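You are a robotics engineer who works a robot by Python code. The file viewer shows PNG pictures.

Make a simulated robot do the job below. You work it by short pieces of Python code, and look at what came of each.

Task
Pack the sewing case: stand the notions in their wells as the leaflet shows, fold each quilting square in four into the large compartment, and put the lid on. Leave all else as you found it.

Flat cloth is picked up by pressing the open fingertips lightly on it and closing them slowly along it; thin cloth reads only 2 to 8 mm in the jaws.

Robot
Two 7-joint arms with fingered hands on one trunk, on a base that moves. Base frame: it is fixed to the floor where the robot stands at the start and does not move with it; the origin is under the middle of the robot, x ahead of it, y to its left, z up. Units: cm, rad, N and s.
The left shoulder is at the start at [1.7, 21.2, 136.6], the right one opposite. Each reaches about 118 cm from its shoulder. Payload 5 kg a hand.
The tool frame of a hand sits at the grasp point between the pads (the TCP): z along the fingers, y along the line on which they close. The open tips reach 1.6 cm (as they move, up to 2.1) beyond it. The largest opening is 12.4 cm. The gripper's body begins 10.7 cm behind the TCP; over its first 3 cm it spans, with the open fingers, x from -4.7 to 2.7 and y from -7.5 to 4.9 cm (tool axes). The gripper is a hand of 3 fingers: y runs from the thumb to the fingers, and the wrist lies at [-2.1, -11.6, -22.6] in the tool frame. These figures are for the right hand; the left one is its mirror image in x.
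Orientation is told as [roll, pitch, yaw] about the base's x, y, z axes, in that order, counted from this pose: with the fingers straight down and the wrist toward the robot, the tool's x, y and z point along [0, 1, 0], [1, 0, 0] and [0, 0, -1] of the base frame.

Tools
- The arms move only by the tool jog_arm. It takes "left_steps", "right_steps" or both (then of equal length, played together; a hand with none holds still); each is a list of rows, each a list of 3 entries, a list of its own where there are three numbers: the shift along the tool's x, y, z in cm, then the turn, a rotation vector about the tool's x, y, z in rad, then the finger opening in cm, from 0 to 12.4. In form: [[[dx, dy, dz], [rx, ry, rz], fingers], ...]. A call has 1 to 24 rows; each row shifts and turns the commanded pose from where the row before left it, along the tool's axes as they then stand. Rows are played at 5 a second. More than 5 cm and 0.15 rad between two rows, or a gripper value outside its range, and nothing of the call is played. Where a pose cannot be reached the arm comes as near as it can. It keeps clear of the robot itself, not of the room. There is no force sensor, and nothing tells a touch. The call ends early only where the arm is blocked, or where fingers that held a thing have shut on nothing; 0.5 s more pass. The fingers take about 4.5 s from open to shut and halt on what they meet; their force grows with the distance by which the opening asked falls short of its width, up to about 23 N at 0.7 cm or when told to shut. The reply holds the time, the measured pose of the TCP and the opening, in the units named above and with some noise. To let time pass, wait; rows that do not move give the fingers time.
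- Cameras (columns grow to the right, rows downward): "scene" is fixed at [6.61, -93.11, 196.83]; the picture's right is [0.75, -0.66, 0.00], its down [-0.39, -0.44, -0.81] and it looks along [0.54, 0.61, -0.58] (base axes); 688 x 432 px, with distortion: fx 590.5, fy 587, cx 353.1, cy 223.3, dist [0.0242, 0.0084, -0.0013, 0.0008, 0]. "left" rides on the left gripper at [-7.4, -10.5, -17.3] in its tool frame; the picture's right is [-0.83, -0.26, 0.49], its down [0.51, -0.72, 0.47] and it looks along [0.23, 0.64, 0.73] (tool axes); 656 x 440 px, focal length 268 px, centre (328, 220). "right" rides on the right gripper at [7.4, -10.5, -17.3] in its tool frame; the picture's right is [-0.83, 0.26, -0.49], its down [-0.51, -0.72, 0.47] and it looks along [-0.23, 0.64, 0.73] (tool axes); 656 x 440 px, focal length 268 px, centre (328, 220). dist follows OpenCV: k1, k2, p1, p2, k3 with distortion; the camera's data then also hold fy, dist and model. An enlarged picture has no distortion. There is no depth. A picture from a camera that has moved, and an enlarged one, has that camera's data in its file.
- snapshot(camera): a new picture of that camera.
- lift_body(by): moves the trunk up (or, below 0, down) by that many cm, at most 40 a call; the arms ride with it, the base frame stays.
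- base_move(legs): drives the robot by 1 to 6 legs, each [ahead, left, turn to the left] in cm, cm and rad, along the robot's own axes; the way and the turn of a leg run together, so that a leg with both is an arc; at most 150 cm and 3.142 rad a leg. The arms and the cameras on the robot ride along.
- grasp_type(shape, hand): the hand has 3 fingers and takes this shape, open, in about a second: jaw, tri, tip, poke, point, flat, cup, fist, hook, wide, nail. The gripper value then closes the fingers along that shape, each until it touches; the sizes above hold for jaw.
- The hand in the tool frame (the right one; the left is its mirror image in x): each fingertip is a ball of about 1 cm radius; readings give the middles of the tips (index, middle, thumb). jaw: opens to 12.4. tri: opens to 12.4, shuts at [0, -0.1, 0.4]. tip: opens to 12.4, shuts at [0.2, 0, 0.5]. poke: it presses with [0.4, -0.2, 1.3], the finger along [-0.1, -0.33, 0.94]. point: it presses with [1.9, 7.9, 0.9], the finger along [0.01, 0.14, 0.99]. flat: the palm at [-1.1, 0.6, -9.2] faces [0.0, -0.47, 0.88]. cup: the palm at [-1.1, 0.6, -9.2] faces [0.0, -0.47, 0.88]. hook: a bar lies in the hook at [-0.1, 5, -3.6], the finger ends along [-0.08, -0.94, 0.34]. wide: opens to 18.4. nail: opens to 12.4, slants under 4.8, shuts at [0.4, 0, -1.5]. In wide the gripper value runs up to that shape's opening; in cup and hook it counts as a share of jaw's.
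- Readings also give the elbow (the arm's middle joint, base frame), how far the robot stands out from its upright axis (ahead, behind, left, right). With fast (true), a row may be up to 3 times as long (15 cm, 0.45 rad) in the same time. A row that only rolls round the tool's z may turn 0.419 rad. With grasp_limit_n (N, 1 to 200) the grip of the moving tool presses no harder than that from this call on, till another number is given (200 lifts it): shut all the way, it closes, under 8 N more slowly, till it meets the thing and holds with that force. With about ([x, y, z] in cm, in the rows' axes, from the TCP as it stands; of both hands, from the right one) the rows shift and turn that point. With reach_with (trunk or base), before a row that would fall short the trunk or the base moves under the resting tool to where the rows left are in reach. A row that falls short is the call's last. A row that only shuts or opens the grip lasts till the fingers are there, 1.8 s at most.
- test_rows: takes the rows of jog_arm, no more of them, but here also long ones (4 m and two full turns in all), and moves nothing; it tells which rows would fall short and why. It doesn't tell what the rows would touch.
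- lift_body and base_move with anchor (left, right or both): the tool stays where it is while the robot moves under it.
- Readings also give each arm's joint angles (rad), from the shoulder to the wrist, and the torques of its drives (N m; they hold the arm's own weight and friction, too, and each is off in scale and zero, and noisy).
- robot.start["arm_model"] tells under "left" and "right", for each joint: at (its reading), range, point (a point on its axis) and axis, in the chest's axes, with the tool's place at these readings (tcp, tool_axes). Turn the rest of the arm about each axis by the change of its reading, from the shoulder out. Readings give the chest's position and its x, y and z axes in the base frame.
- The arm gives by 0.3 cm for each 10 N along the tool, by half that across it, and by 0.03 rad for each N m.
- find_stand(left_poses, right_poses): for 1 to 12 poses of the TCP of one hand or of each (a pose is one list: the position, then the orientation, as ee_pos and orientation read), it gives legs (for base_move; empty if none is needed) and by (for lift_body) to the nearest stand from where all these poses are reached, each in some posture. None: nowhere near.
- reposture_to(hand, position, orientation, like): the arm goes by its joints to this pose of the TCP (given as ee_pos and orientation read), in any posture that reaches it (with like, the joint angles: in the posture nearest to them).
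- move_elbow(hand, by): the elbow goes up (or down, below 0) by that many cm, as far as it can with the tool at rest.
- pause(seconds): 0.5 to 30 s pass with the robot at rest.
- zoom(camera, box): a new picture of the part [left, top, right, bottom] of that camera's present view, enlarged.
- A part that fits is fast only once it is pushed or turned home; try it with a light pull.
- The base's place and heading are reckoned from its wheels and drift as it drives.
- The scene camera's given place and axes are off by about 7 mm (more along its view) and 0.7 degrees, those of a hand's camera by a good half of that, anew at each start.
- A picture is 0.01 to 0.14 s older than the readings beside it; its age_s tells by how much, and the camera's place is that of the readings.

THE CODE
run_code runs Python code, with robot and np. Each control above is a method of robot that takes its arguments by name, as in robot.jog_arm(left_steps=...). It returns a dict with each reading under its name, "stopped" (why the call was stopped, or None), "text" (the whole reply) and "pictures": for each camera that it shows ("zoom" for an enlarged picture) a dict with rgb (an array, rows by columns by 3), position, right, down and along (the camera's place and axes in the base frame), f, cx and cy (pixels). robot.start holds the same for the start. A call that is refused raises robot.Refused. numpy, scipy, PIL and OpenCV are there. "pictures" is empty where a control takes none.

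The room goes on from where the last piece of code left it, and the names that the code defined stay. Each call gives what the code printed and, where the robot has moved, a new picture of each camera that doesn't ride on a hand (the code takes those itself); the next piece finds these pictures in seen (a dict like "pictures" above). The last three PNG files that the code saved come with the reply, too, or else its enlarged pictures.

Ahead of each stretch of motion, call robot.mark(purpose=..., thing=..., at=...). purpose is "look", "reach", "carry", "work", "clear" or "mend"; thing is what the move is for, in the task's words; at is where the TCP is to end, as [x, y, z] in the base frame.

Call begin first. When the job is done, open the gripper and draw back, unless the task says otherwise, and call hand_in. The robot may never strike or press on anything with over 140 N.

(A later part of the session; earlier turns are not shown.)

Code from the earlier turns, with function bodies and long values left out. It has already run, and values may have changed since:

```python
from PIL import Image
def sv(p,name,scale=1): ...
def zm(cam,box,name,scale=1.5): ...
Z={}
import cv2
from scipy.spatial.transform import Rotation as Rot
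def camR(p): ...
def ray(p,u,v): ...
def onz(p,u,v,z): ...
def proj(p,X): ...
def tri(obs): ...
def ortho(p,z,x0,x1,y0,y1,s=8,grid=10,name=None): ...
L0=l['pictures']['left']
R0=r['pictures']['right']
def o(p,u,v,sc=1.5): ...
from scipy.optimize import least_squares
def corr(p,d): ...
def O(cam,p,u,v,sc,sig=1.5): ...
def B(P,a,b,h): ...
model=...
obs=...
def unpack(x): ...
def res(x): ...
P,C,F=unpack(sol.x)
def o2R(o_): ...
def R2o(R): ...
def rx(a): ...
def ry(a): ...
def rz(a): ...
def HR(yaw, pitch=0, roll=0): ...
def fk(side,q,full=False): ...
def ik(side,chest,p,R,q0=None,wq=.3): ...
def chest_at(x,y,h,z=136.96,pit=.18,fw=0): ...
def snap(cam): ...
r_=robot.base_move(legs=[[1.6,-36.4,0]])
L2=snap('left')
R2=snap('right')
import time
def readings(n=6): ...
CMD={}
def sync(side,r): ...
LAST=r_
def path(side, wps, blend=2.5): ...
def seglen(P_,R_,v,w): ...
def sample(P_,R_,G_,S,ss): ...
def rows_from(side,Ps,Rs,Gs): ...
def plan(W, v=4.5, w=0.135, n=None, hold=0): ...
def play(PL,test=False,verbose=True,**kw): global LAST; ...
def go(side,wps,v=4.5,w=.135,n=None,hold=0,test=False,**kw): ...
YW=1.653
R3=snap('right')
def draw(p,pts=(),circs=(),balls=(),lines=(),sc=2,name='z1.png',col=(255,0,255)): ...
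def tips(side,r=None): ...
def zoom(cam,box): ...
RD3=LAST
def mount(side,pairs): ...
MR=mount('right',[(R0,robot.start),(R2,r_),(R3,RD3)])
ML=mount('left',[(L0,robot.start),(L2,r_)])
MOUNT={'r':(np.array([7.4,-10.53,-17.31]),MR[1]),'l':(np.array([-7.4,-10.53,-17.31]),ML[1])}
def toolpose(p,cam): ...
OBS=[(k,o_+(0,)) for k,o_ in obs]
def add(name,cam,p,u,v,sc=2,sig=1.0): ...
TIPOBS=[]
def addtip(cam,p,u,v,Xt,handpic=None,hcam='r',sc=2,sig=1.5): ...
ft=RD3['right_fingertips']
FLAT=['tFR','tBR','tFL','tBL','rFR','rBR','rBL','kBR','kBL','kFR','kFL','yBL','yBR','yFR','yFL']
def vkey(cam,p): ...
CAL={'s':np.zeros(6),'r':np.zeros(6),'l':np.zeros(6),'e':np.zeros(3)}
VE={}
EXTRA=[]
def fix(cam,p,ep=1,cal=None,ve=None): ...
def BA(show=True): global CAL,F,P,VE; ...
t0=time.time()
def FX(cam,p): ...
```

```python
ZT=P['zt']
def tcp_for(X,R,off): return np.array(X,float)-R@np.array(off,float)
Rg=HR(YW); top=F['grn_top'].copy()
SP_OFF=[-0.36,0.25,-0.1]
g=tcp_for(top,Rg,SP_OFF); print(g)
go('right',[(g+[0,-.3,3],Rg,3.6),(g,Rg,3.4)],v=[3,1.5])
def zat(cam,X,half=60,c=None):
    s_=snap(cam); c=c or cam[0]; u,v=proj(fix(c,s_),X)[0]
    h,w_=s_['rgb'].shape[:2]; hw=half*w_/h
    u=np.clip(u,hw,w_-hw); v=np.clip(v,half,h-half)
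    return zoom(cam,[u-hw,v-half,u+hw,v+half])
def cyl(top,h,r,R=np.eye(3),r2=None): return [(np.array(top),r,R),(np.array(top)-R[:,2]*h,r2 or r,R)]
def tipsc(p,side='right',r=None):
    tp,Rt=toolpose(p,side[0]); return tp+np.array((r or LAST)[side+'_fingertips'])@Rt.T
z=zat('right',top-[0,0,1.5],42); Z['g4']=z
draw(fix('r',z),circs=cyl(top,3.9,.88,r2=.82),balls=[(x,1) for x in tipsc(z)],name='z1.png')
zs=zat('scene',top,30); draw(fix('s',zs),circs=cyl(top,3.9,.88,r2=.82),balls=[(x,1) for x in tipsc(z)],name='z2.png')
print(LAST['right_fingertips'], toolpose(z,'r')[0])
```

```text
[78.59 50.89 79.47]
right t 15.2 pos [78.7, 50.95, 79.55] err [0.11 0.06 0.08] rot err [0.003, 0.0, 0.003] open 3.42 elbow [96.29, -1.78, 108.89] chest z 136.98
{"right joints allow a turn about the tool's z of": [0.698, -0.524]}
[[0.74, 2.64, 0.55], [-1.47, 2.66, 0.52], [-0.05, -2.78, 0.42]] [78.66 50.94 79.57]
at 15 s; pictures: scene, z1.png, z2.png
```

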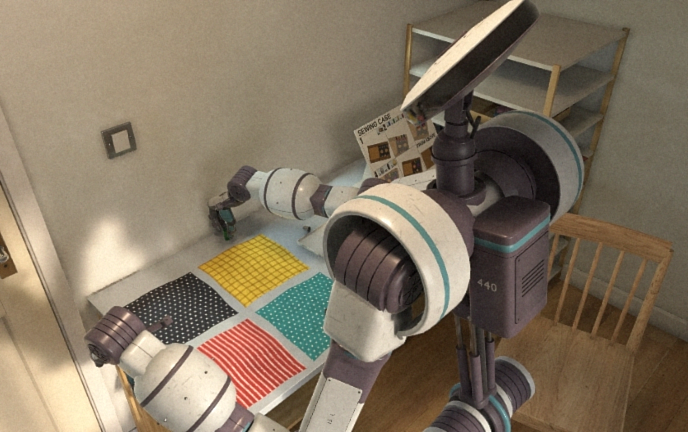

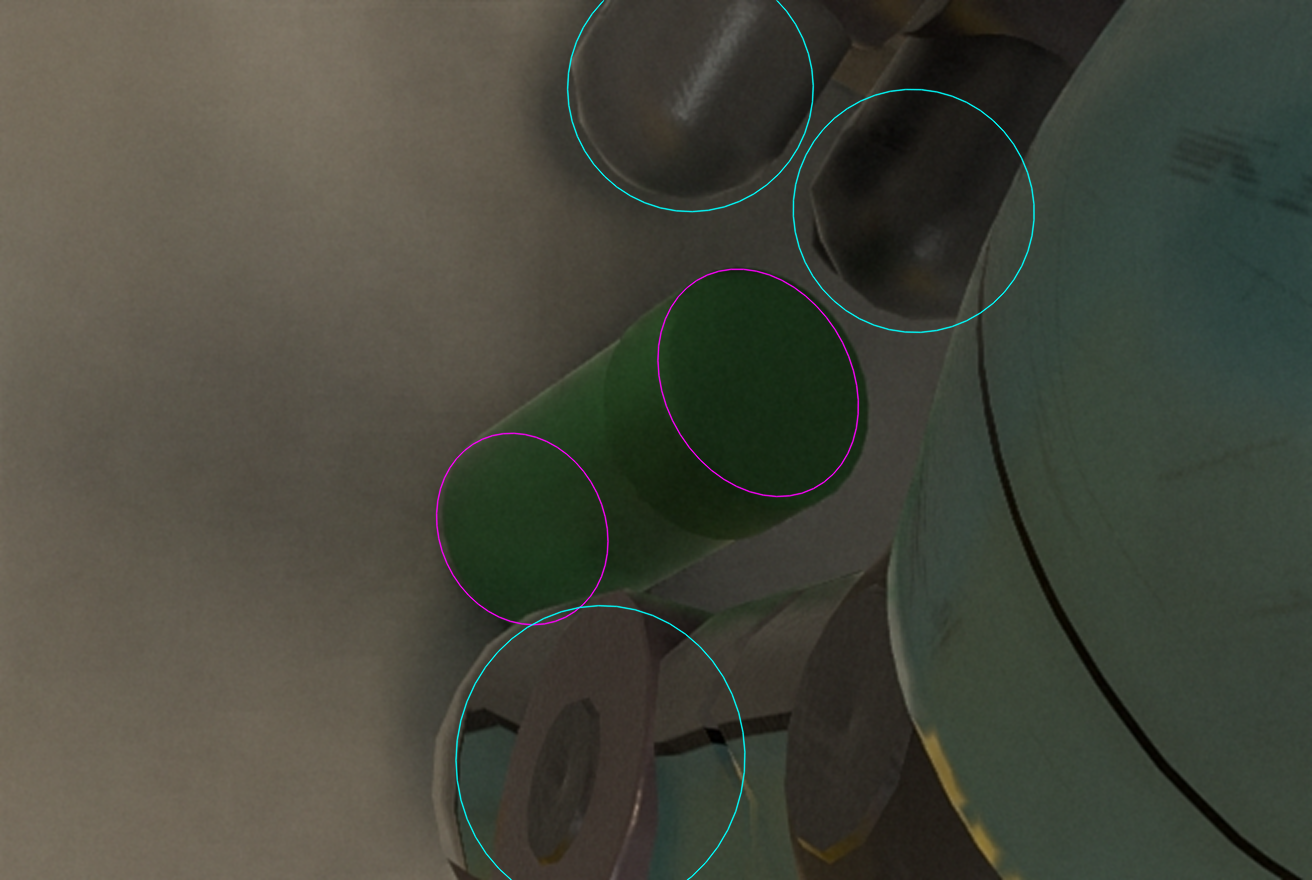

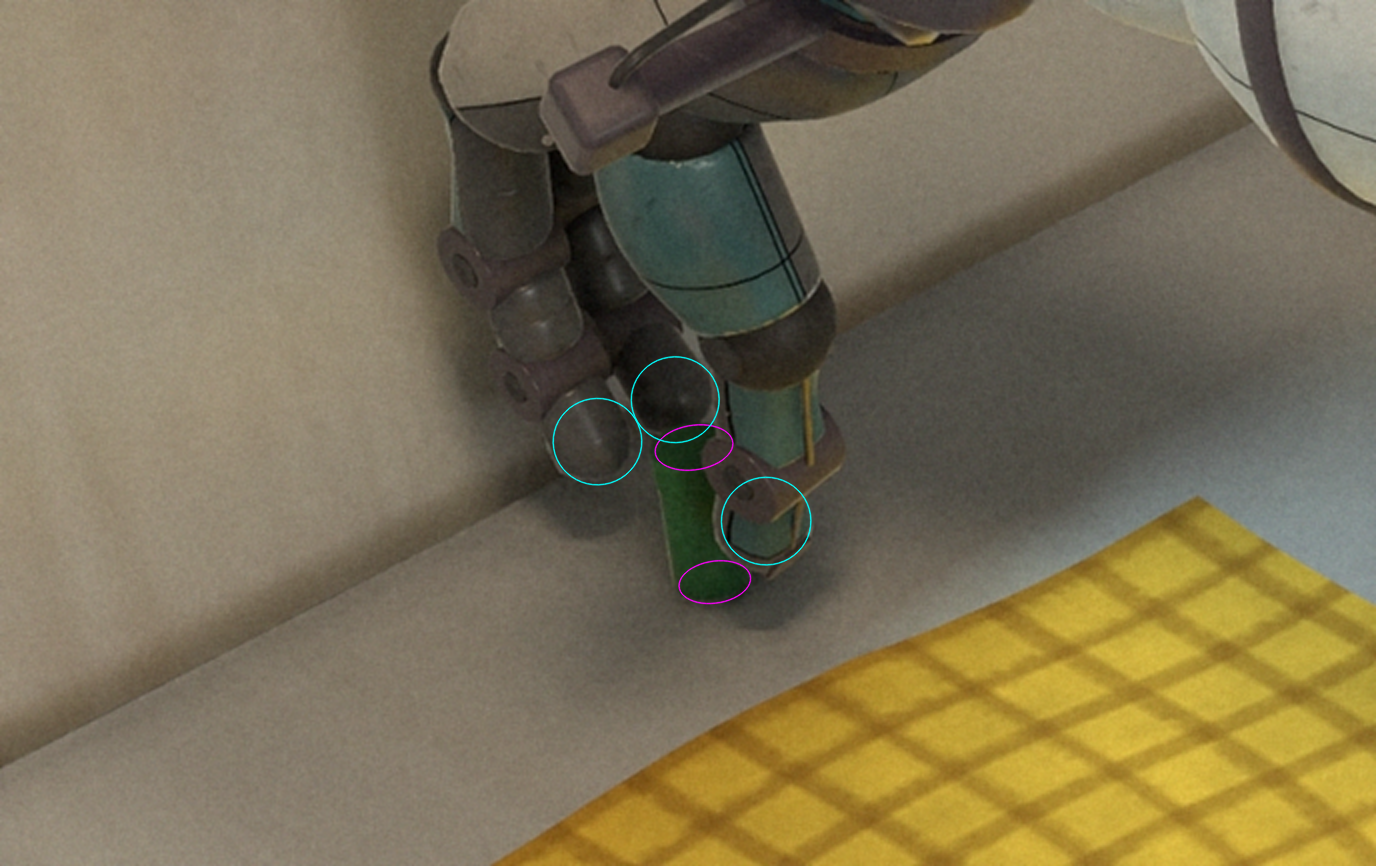

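```python
def grip(side,g,n=1,lim=None):
    global LAST
    kw={} if lim is None else {'grasp_limit_n':lim}
    sides=[side] if isinstance(side,str) else side
    r=robot.jog_arm(**{s_+'_steps':[[[0,0,0],[0,0,0],g]]*n for s_ in sides},**kw); LAST=r
    for s_ in sides:
        CMD[s_][2]=g; print(s_,'t',r['t'],'open',r[s_+'_opening'],r[s_+'_fingertips'],r[s_+'_ee_pos'],r['stopped'])
    return r
grip('right',0,1,8)
z=zat('right',top-[0,0,1.5],42); Z['g5']=z
draw(fix('r',z),circs=cyl(top,3.9,.9,r2=.82),balls=[(x,1) for x in tipsc(z)],name='z1.png')
zs=zat('scene',top,30); draw(fix('s',zs),circs=cyl(top,3.9,.9,r2=.82),name='z2.png')
print(LAST['text'])
```

```text
right t 16.9 open 0.85 [[0.88, 1.04, 0.47], [-1.59, 1.57, 0.56], [0.01, -1.63, 0.35]] [78.72, 50.95, 79.47] None
t: 16.9
left_ee_pos: [25.76, 3.78, 92.56]
left_orientation: [-0.007, -0.005, 1.653]
left_opening: 12.35
left_shape: jaw
left_fingertips: [[-0.97, 7.04, 0.38], [1.65, 7.11, 0.54], [-0.02, -7.22, 0.25]]
left_joint angles: [0.229, 0.248, 0.531, 2.07, 0.487, -1.618, -0.319]
left_joint torques: [12.63, 19.81, 4.59, 11.88, 0.67, 0.83, 0.03]
left_elbow: [42.82, -40.38, 90.9]
right_ee_pos: [78.72, 50.95, 79.47]
right_orientation: [0.0, -0.003, 1.656]
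right_opening: 0.85
right_shape: jaw
right_fingertips: [[0.88, 1.04, 0.47], [-1.59, 1.57, 0.56], [0.01, -1.63, 0.35]]
right_joint angles: [1.068, 0.054, -0.539, 0.679, 0.22, -0.873, 0.375]
right_joint torques: [43.69, -3.07, 5.85, 19.09, 0.18, 1.24, 0.52]
right_elbow: [96.31, -1.8, 108.81]
right joints allow a turn about the tool's z of: [0.698, -0.524]
trunk travel left (down, up): [-54.9, 1.5]
robot x, y, heading: [77.89, -44.78, 1.665]
stands out: [102.0, 26.0, 55.0, 31.0]
chest position: [77.96, -44.66, 136.97]
chest axes: [[-0.0858, 0.9802, -0.1783], [-0.9962, -0.0872, 0.0], [-0.0156, 0.1776, 0.984]]
at 17 s; pictures: scene, z1.png, z2.png
```

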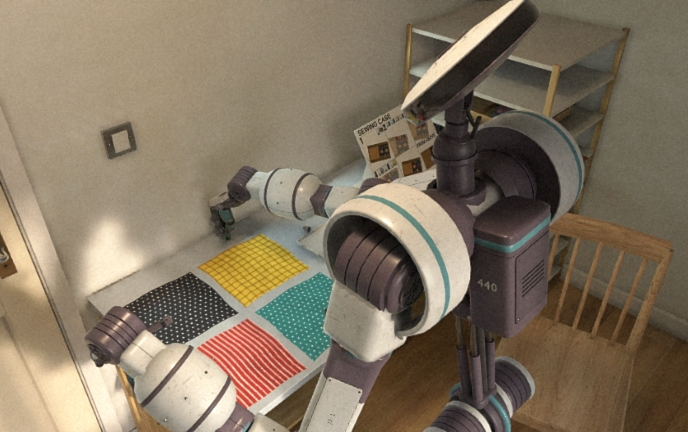

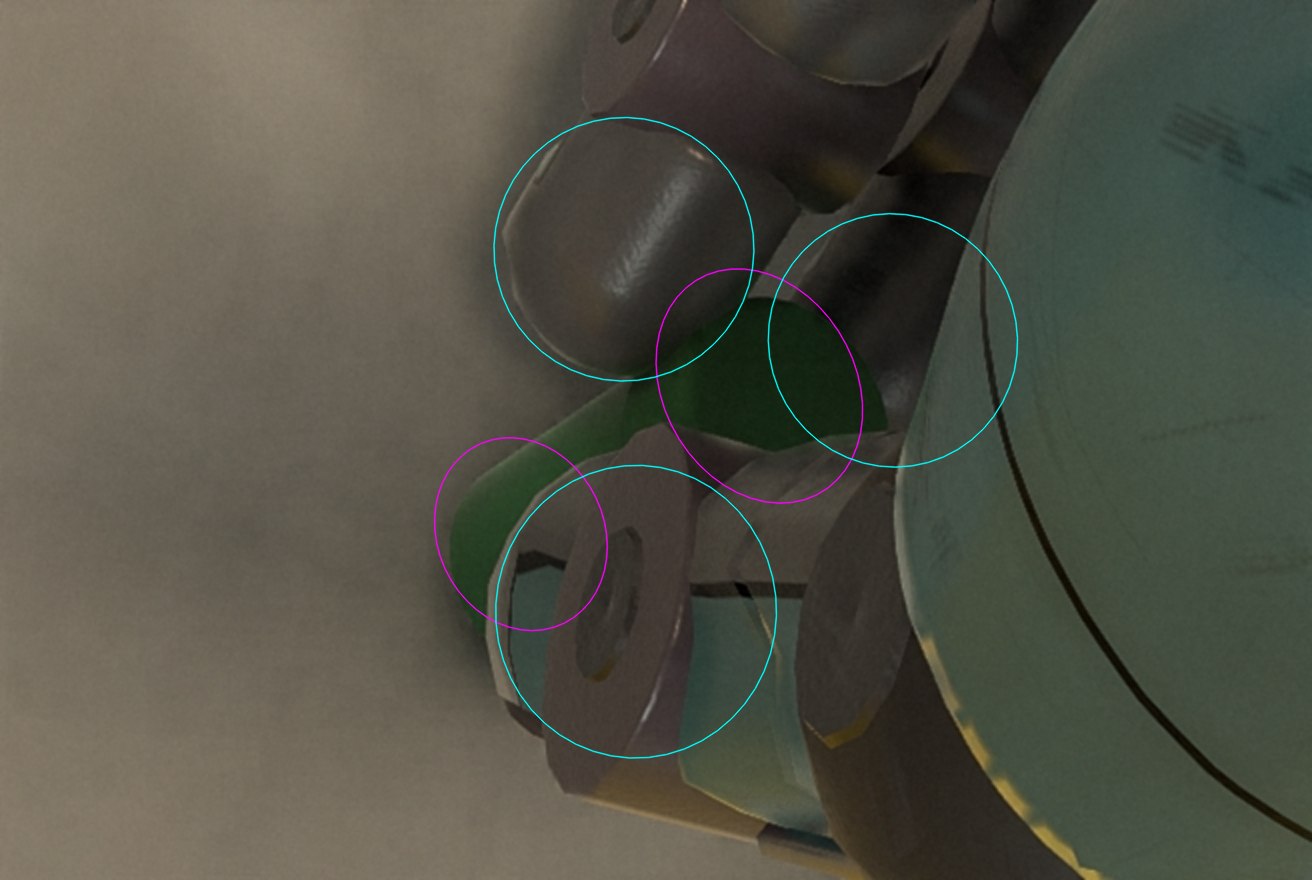

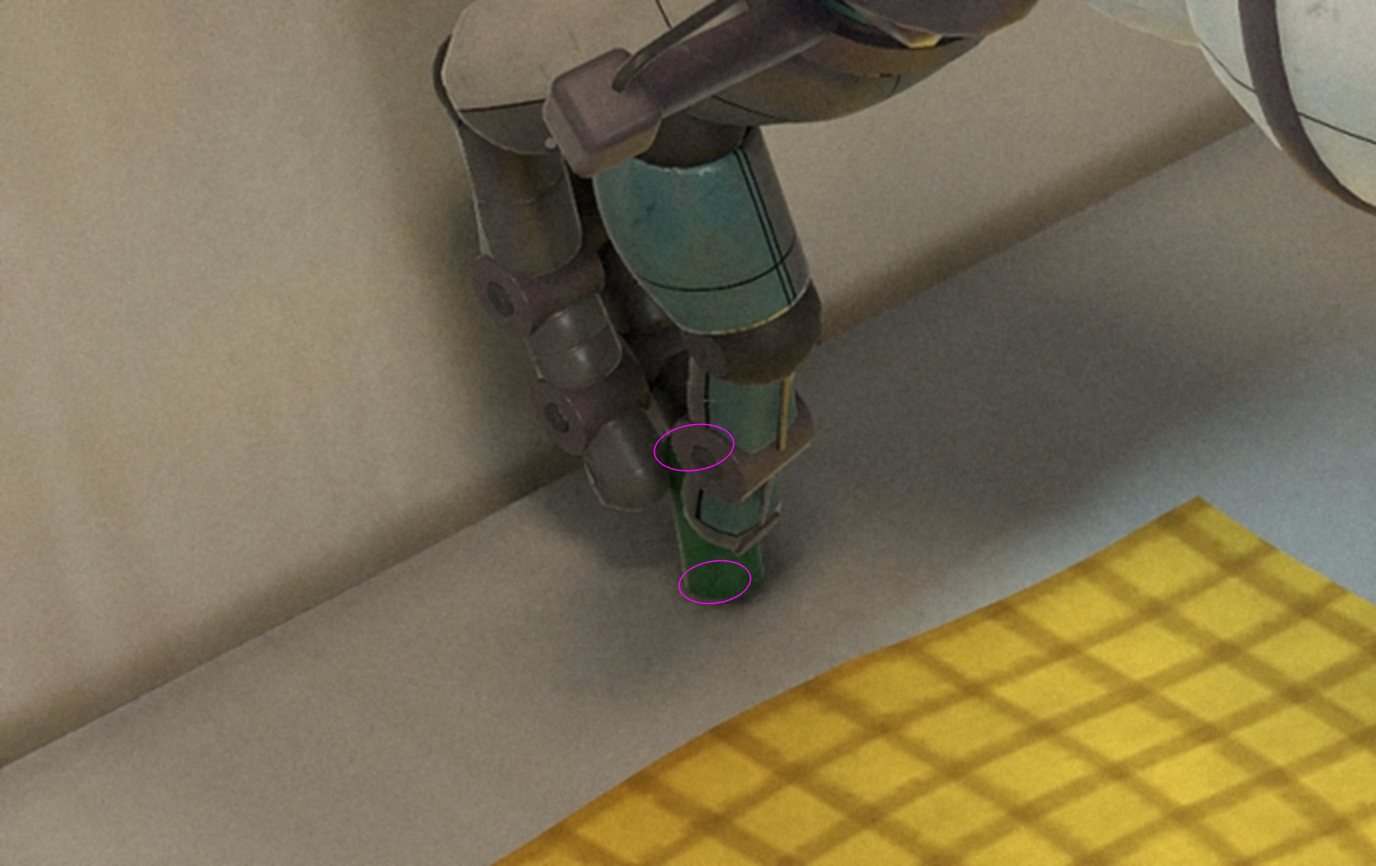

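```python
def score(p,kind):
    a=cv2.GaussianBlur(np.asarray(p['rgb']).astype('float32'),(0,0),.9)+2; r,g_,b=a[...,0],a[...,1],a[...,2]
    if kind=='green': return np.log(g_/r)-.22
    if kind=='red': return np.log(r/g_)-.65
    if kind=='blue': return np.log(b/r)-.45
    if kind=='yellow': return np.log((r+g_)/2/b)-.85
    if kind=='orange': return np.log(r/b)-1.1
def contour(p,kind,near=None,th=0,step=3):
    m=(score(p,kind)>th).astype('uint8'); m=cv2.morphologyEx(m,cv2.MORPH_OPEN,np.ones((3,3),'uint8'))
    cs,_=cv2.findContours(m,cv2.RETR_EXTERNAL,cv2.CHAIN_APPROX_NONE)
    cs=[c_[:,0,:].astype(float) for c_ in cs if cv2.contourArea(c_)>60]
    pts=np.concatenate(cs)[::step]
    if near is not None: pts=pts[np.linalg.norm(pts-near[0],axis=1)<near[1]]
    return pts
AA=np.linspace(0,2*np.pi,60,endpoint=False); CIRC=np.stack([np.cos(AA),np.sin(AA),0*AA],1)
def sdist(hull,pts):
    a=hull;b=np.roll(hull,-1,0); e=b-a; nrm=np.stack([e[:,1],-e[:,0]],1); nrm/=np.linalg.norm(nrm,axis=1)[:,None]+1e-12
    cc=hull.mean(0); nrm*=np.sign(((a-cc)*nrm).sum(1))[:,None]
    return np.max((pts[:,None,:]-a[None])@np.eye(2)*nrm[None]@np.ones(2),axis=1)
from scipy.spatial import ConvexHull
def hulls(q,bot,R,prof):
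    out=[]
    for part in prof:
        X=np.concatenate([bot+(CIRC*r+[0,0,h])@R.T for h,r in part]); uv=proj(q,X); out.append(uv[ConvexHull(uv).vertices])
    return out
def sil(q,bot,R,prof,pts): return np.min([sdist(h,pts) for h in hulls(q,bot,R,prof)],axis=0)
def spool(rb=.82,rc=.9,H=3.9,hc=1.0): return [[(0,rb),(H-hc,rb)],[(H-hc,rc),(H,rc)]]
def asym(d,c_=1.5): return np.where(d>0,np.sign(d)*np.sqrt(2*c_*c_*(np.sqrt(1+(d/c_)**2)-1)),-c_*np.sqrt(1-np.exp(-(d/c_)**2)))
def drawsil(q,bot,R,prof,pts=None,name='z1.png',sc=2,circs=(),lines=(),gain=1,balls=()):
    q2=dict(q); q2['rgb']=np.clip(255*(np.asarray(q['rgb'])/255.)**(1/gain),0,255)
    draw(q2,circs=circs,lines=lines,balls=balls,name=name,sc=sc); im=np.array(Image.open(name))
    if prof:
        for h in hulls(q,bot,R,prof): cv2.polylines(im,[np.round(((h+.5)*sc-.5)*16).astype(np.int32)],True,(255,255,0),1,cv2.LINE_AA,4)
    if pts is not None:
        for u,v in (pts+.5)*sc-.5: cv2.circle(im,(int(u),int(v)),1,(255,255,255),-1)
    Image.fromarray(im).save(name)
vs=[(FX('r',Z['r3']),contour(Z['r3'],'green',([220,115],70))),(fix('s',Z['s3']),contour(Z['s3'],'green',([238,350],60))),(fix('r',Z['g4']),contour(Z['g4'],'green',([320,220],130)))]
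def f(x): return np.concatenate([asym(sil(q,np.array([x[0],x[1],ZT]),np.eye(3),spool(*x[2:6]),pts-x[6+2*i:8+2*i])+.5,2.5) for i,(q,pts) in enumerate(vs)]+[x[6:]/1.])
s_=least_squares(f,[top[0],top[1],.82,.9,3.9,1.0]+[0]*6); print(s_.x)
x=s_.x; drawsil(vs[2][0],np.array([x[0],x[1],ZT]),np.eye(3),spool(*x[2:6]),vs[2][1],gain=1.6)
drawsil(vs[1][0],np.array([x[0],x[1],ZT]),np.eye(3),spool(*x[2:6]),vs[1][1],name='z2.png',gain=1.6)
```

```text
[78.98 51.22  0.83  0.93  3.86  0.8  -0.46 -1.2  -1.58 -1.24  0.57  1.49]
at 17 s; pictures: z1.png, z2.png
```

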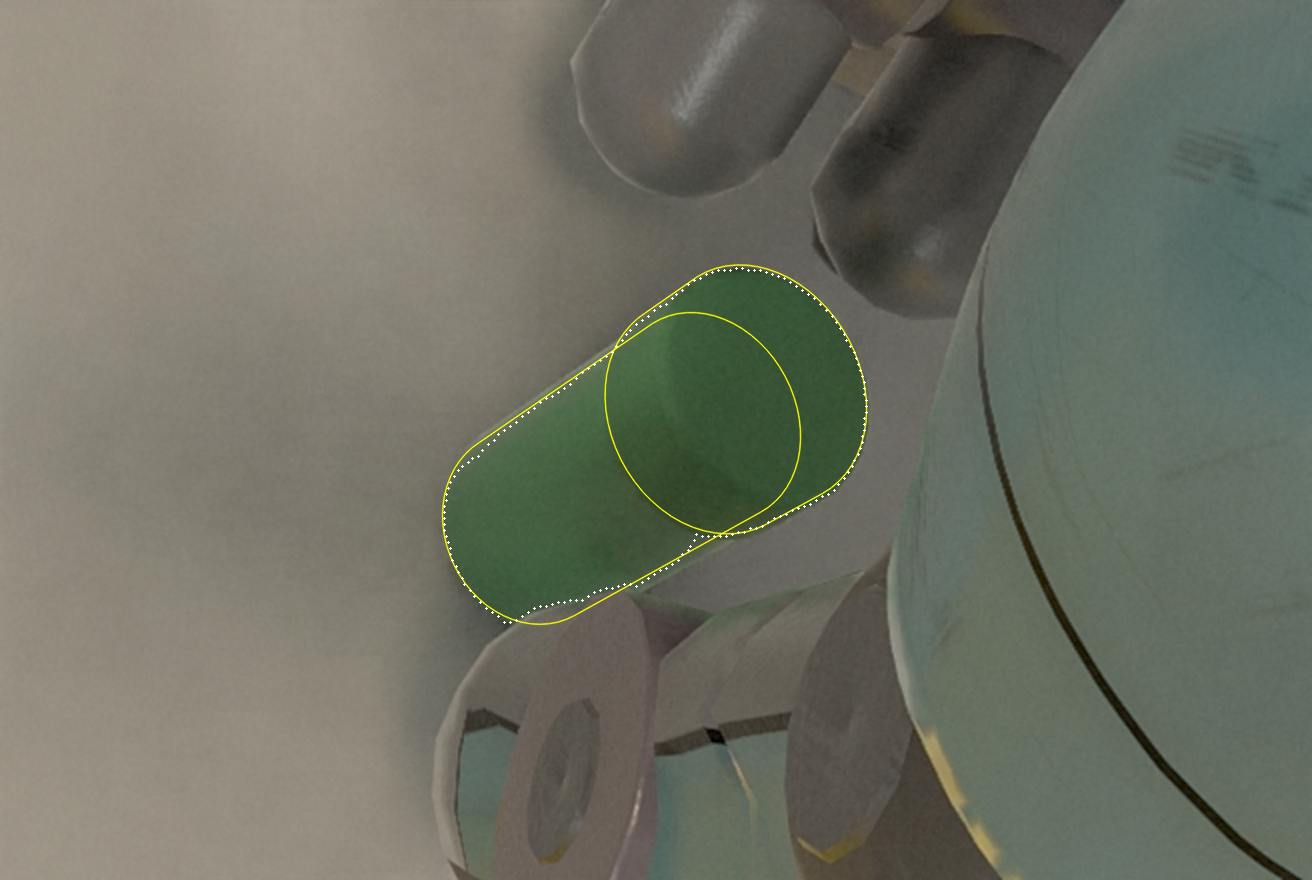

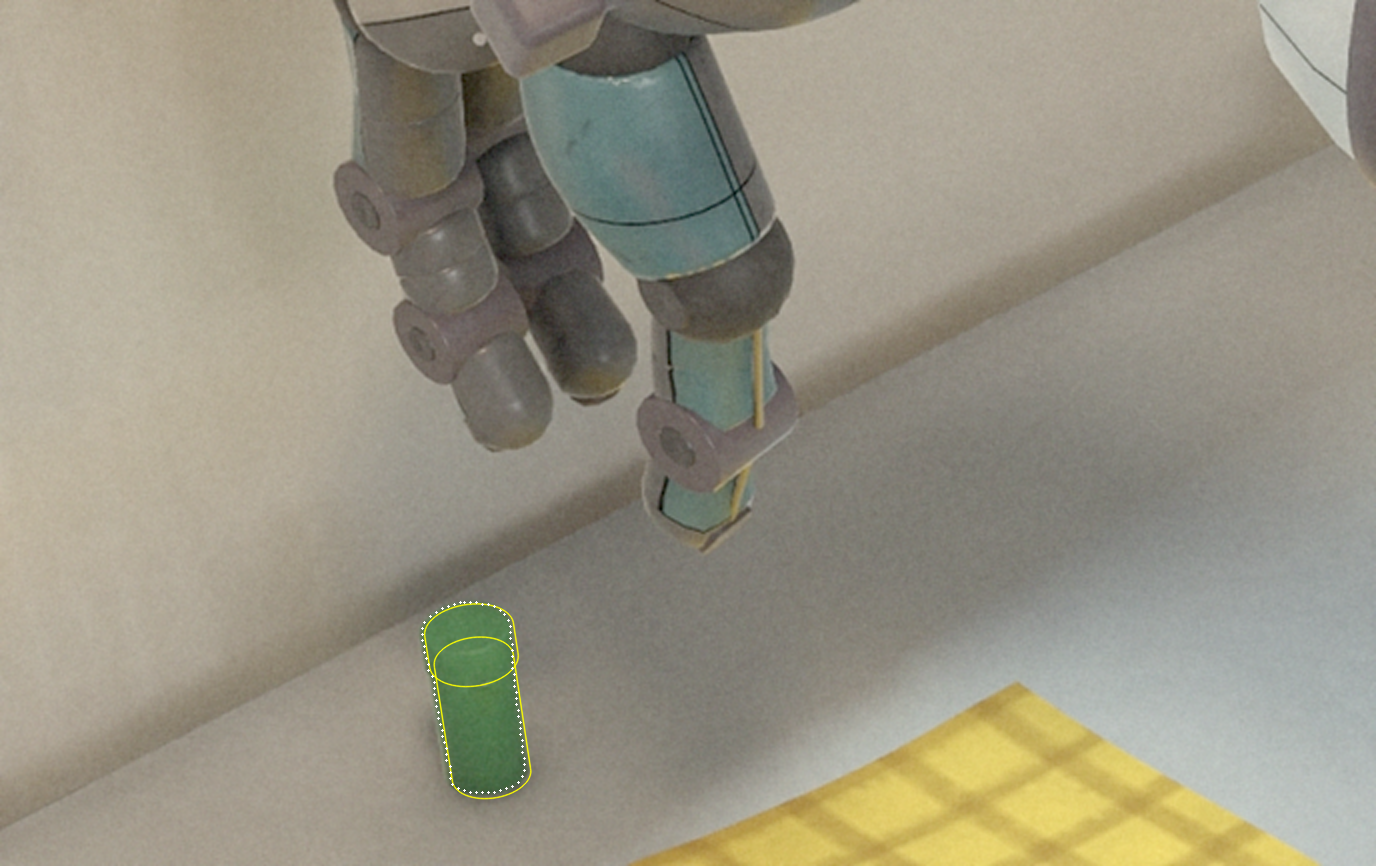

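```python
SPOOL=spool(.84,.93,3.88,.85)
def tiltR(a,b): return Rot.from_rotvec([a,b,0]).as_matrix()
def fit_pose(views,bot0,prof,R0_=np.eye(3),sz=.05,st=.1,sxy=1.,off=.5,extra=None):
    def f(x):
        R=tiltR(x[3],x[4])@R0_
        r_=[asym(sil(q,x[:3],R,prof,pts)+off,2.)/np.sqrt(max(len(pts)/40,1)) for q,pts in views]
        return np.concatenate(r_+[(x[:3]-bot0)/[sxy,sxy,sz],x[3:]/st]+([extra(x[:3],R)] if extra else []))
    s_=least_squares(f,list(bot0)+[0,0]); x=s_.x; return x[:3],tiltR(x[3],x[4])@R0_
qs=fix('s',zs); qs['position']=qs['position']+np.array([.03,0,-.03])
vs=[(fix('r',Z['g5']),contour(Z['g5'],'green',([330,230],130))),(qs,contour(zs,'green',([358,270],45)))]
bot,Rs=fit_pose(vs,np.array([79.2,51,ZT]),SPOOL)
tp,Rt=toolpose(Z['g5'],'r'); HELD=(Rt.T@(bot-tp),Rt.T@Rs); print(bot,Rs[:,2],HELD[0],HELD[1][:,2])
drawsil(vs[0][0],bot,Rs,SPOOL,vs[0][1],gain=1.6); drawsil(vs[1][0],bot,Rs,SPOOL,vs[1][1],name='z2.png',gain=1.6)
for k in ['wr','wy','wg','wb','wt','wp','wh','ww','wn']: print(k,model[k](P))
ch=(np.array(LAST['chest position']),np.array(LAST['chest axes']).T); print(ch[1])
for yw in [1.66,3.23,.09]:
    for k in ['wr','wg']: print(yw,k,ik('right',ch,model[k](P)+[0,0,3.5],HR(yw),LAST['right_joint angles']))
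```

```text
[78.94 50.32 75.85] [0.09 0.22 0.97] [-0.22 -0.64  3.63] [-0.1   0.21 -0.97]
wr [115.23  12.45  77.04]
wy [119.29  12.82  77.04]
wg [123.36  13.2   77.04]
wb [127.42  13.58  77.04]
wt [117.51   6.82  77.04]
wp [125.9    7.59  77.04]
wh [117.33  -0.21  77.04]
ww [122.65   0.29  77.04]
wn [128.15   0.8   77.04]
[[-0.09 -1.   -0.02]
 [ 0.98 -0.09  0.18]
 [-0.18  0.    0.98]]
1.66 wr (array([-0.  ,  0.61,  0.09,  1.96,  0.53, -1.12,  0.16]), 0.0, array([126.66, -42.07,  97.52]))
1.66 wg (array([-0.  ,  0.59,  0.25,  1.86,  0.66, -1.12, -0.04]), 0.0, array([126.55, -42.09,  97.44]))
3.23 wr (array([ 0.37,  0.83, -0.2 ,  1.53,  1.48, -1.52, -1.48]), 0.0, array([132.63, -28.27, 104.92]))
3.23 wg (array([ 0.4 ,  0.91, -0.22,  1.39,  1.58, -1.53, -1.62]), 0.01, array([135.18, -27.67, 108.15]))
0.09 wr (array([ 0.28,  0.  ,  0.2 ,  1.87, -0.66, -1.77,  1.17]), 0.0, array([ 99.01, -32.56,  89.36]))
0.09 wg (array([ 0.3 ,  0.08,  0.31,  1.82, -0.58, -1.71,  1.1 ]), 0.0, array([103.01, -31.26,  89.79]))
at 17 s; pictures: z1.png, z2.png
```

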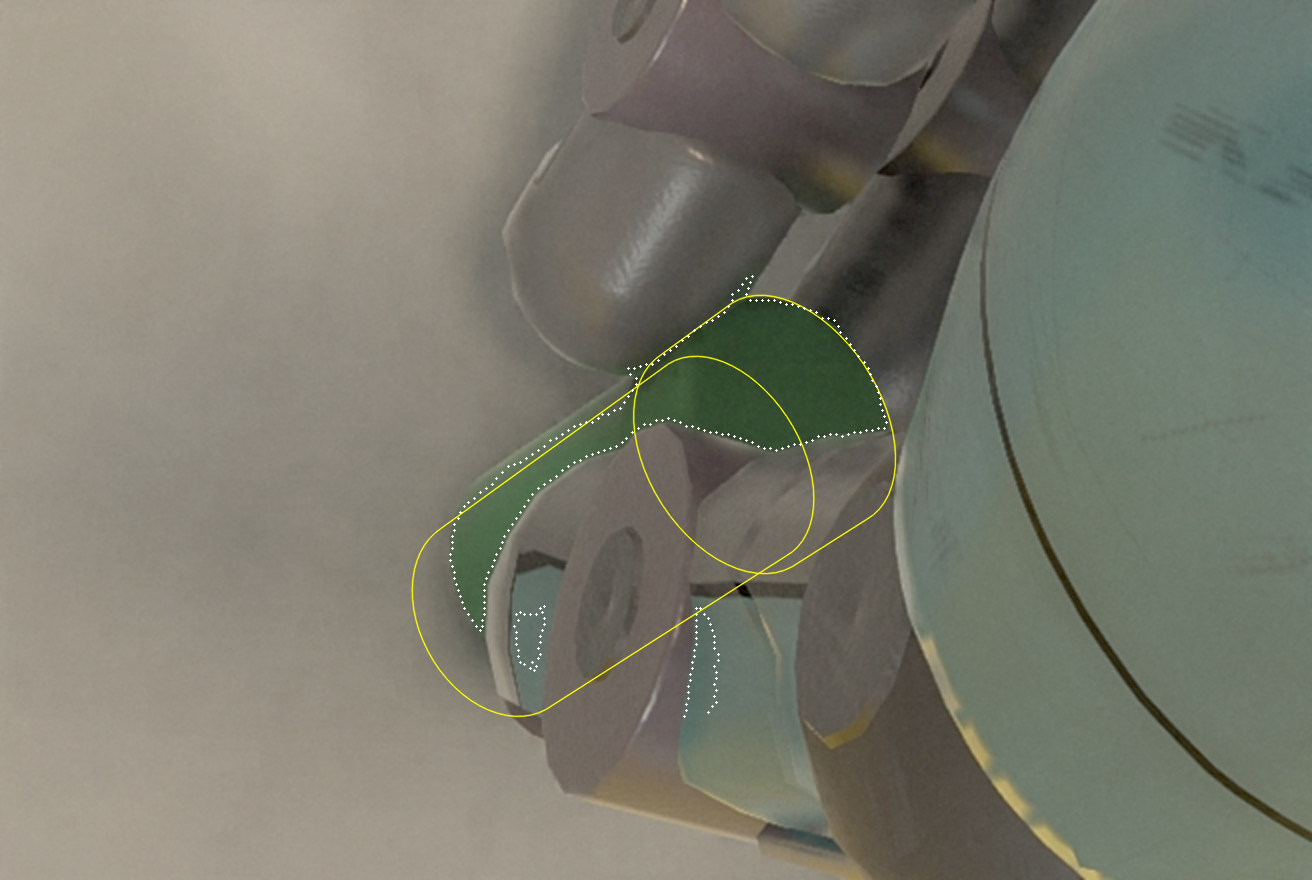

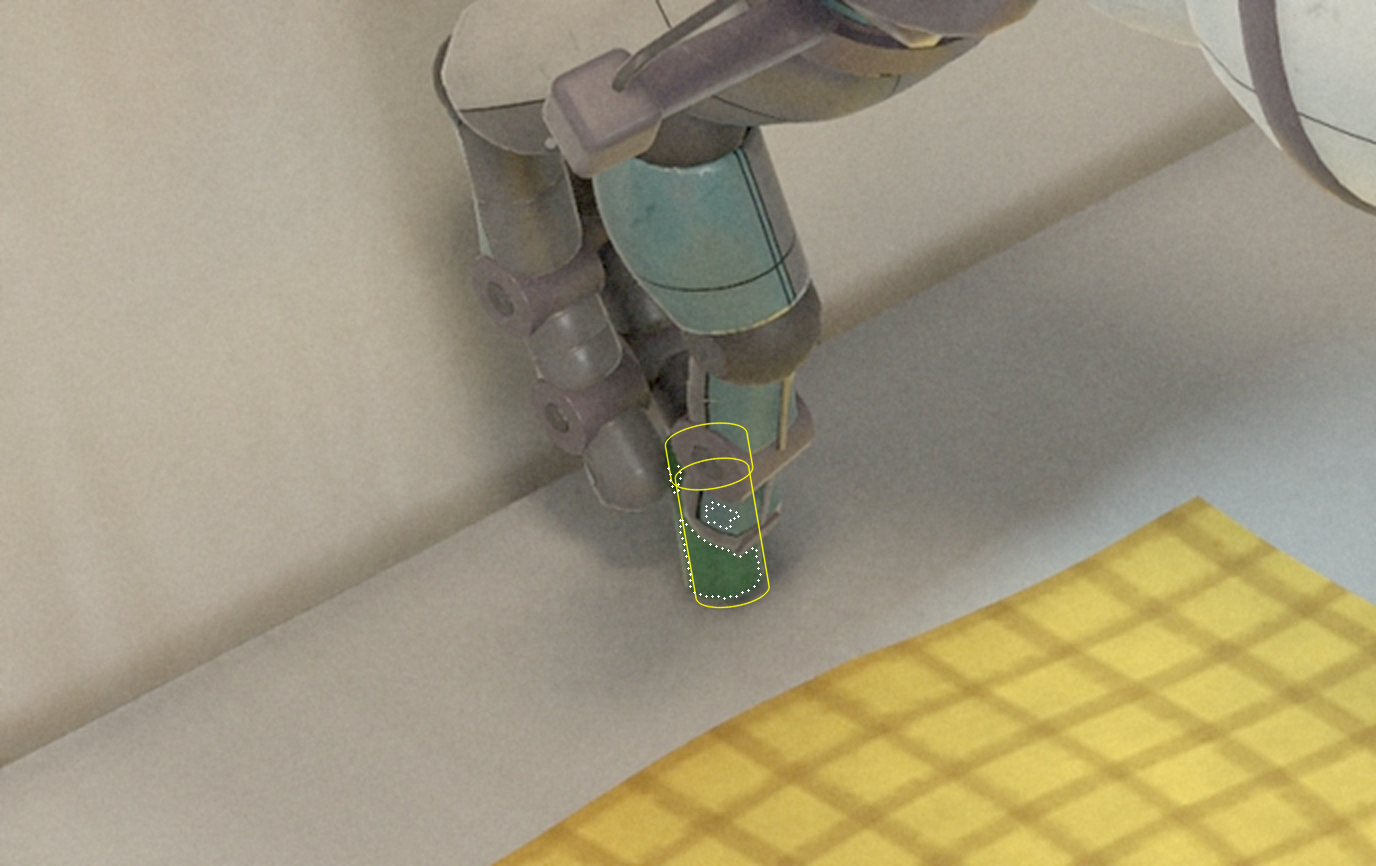

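```python
SPOOL=spool(.87,.93,3.88,.85)
def px(L,sc=2): return (np.array(L,float)+.5)/sc-.5
def fit_man(views,bot0,prof,R0_=np.eye(3),sz=.05,st=.08,sxy=1.,extra=None):
    def f(x):
        R=tiltR(x[3],x[4])@R0_
        r_=[sil(q,x[:3],R,prof,pts)/sg for q,pts,sg in views]
        return np.concatenate(r_+[(x[:3]-bot0)/[sxy,sxy,sz],x[3:]/st]+([extra(x[:3],R)] if extra else []))
    s_=least_squares(f,list(bot0)+[0,0],loss='soft_l1'); x=s_.x; print('rms',np.sqrt(np.mean(s_.fun**2))); return x[:3],tiltR(x[3],x[4])@R0_
h_=px([(620,379),(560,418),(500,459),(472,482),(456,510),(450,545),(455,585),(468,612),(480,630),(760,297),(800,304),(835,327),(865,368),(880,402),(886,428)])
s2=px([(678,540),(684,578),(695,596),(715,600),(740,598),(758,587),(763,570),(760,548)])
vs=[(fix('r',Z['g5']),h_,1.5),(qs,s2,2)]
bot,Rs=fit_man(vs,np.array([79.2,51,ZT]),SPOOL)
HELD=(Rt.T@(bot-tp),Rt.T@Rs); print(bot,Rs[:,2],HELD[0],HELD[1][:,2],HELD[0]+3.3*HELD[1][:,2])
drawsil(vs[0][0],bot,Rs,SPOOL,vs[0][1],gain=1.6); drawsil(vs[1][0],bot,Rs,SPOOL,vs[1][1],name='z2.png',gain=1.6)
```

```text
rms 0.30557529952871615
[79.18 51.07 75.66] [ 0. -0.  1.] [-0.52  0.1   3.82] [-0. -0. -1.] [-0.52  0.1   0.52]
at 17 s; pictures: z1.png, z2.png
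```

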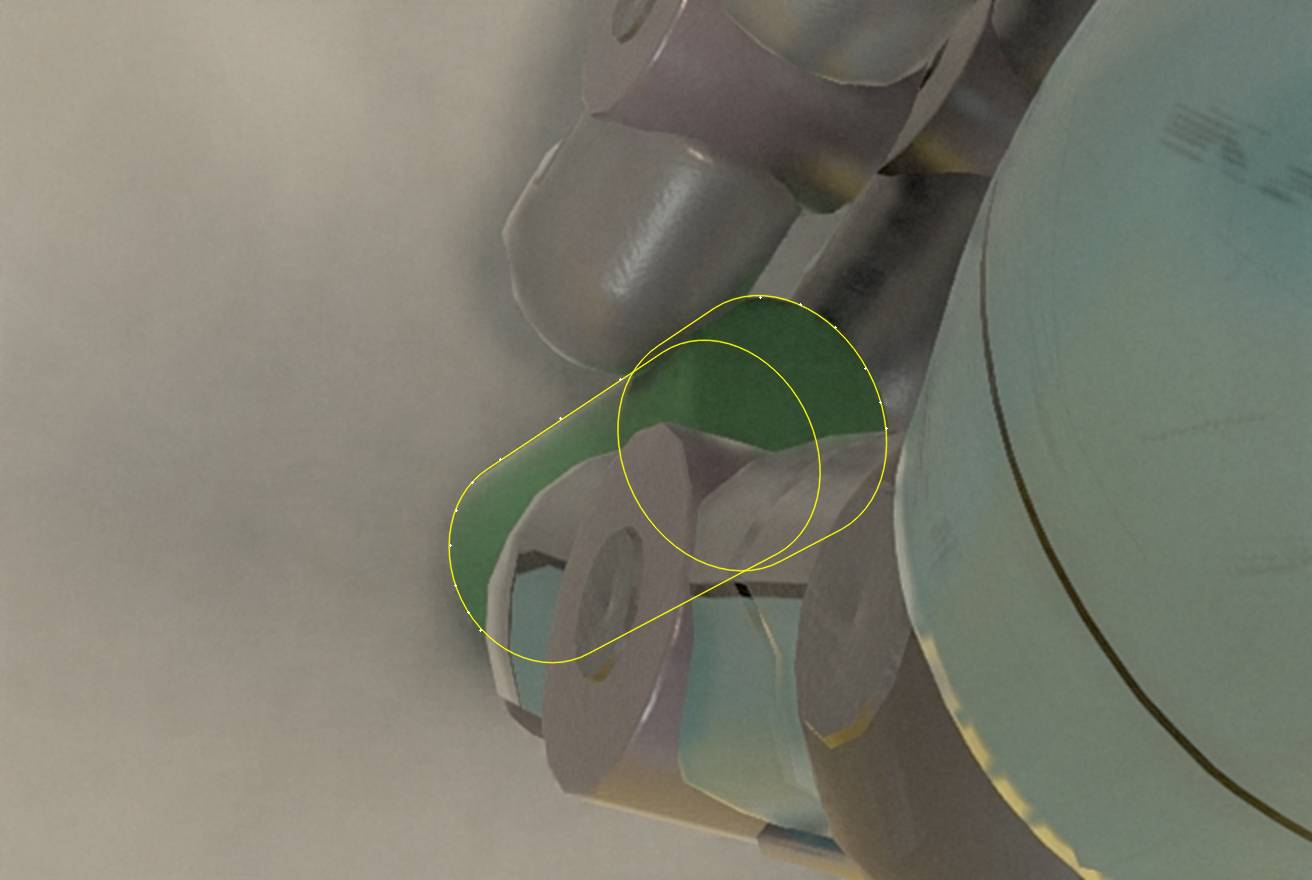

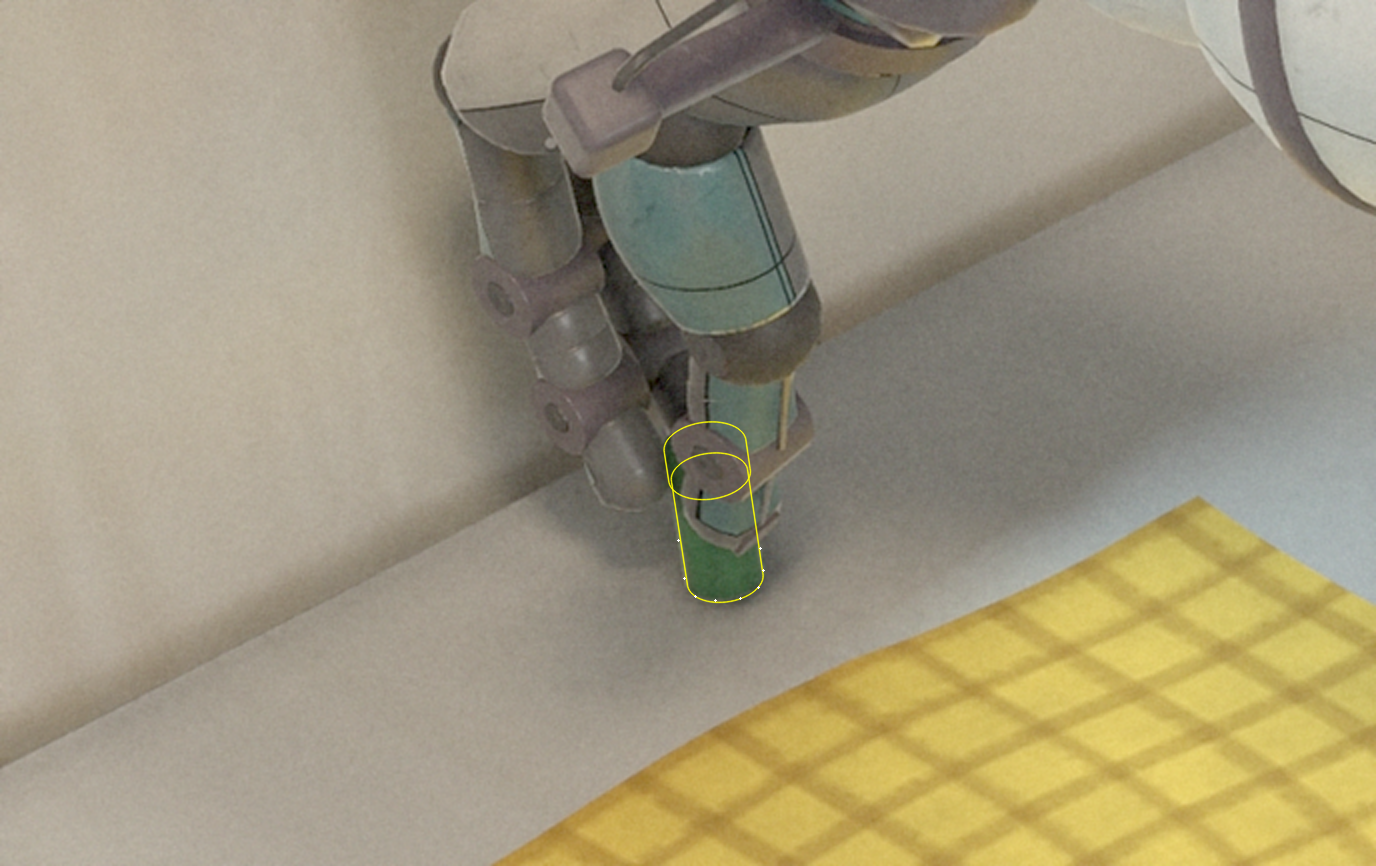

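```python
BY=P['ba']+np.pi/2
def place_pose(well,Rh,h,held=None):
    # TCP pose that puts the held thing's bottom centre h cm above 'well' (along the thing's axis)
    held=held or HELD; ax=Rh@held[1][:,2]
    return np.array(well)+ax*h/ax[2]-Rh@held[0]
Rp=HR(BY,np.radians(8)); print(Rp[:,2])
wg=model['wg'](P); hv=place_pose(wg,Rp,5.5); print(hv)
robot.mark(purpose='carry',thing='green spool',at=list(place_pose(wg,Rp,-.35)))
p0=CMD['right'][0]
go('right',[(p0+[0,-.3,3],None,0),(p0+[5,-6,7.5],None,0),(hv+[-3,3,1],Rp,0),(hv,Rp,0)],v=[2.5,4.5,4.5,3])
def boxdraw(P_=None,wr=None):
    P_=P_ or P; t=P_['t']; Lx,W,H=P_['L'],P_['W'],P_['H']
    lines=[[B(P_,a,b,H) for a,b in [(0,0),(Lx,0),(Lx,W),(0,W),(0,0)]],[B(P_,a,b,H) for a,b in [(t,t),(Lx-t,t),(Lx-t,W-t),(t,W-t),(t,t)]],
           [B(P_,a,b,P_['zf']) for a,b in [(P_['dx']+.5,W-t),(Lx-t,W-t),(Lx-t,t)]]]
    circs=[(model[k](P_),r) for k,r in WR.items()]
    return lines,circs
WR=dict(wr=1.02,wy=1.02,wg=1.02,wb=1.02,wt=2.5,wp=2.75,wh=1.07,ww=1.7,wn=.82)
R6=snap('right'); ln_,ci=boxdraw()
Z['h1']=zat('right',wg+[-1,-3,0],110); drawsil(fix('r',Z['h1']),None,None,None,circs=ci,lines=ln_,gain=1.5,name='z1.png')
Z['h1b']=zat('right',wg+[-4,-1,0],55); drawsil(fix('r',Z['h1b']),None,None,None,circs=ci,lines=ln_,gain=1.5,name='z2.png')
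drawsil(fix('r',R6),None,None,None,circs=ci,lines=ln_,gain=1.2,name='z3.png')
```

```text
[-0.01  0.14 -0.99]
[122.97  11.76  86.31]
right t 20.8 pos [123.04, 11.71, 86.29] err [ 0.07 -0.05 -0.02] rot err [0.001, 0.0, -0.002] open 0.82 elbow [138.4, -45.19, 109.8] chest z 136.94
{"right joints allow a turn about the tool's z of": [4.538, -3.491]}
at 21 s; pictures: scene, z1.png, z2.png, z3.png
```

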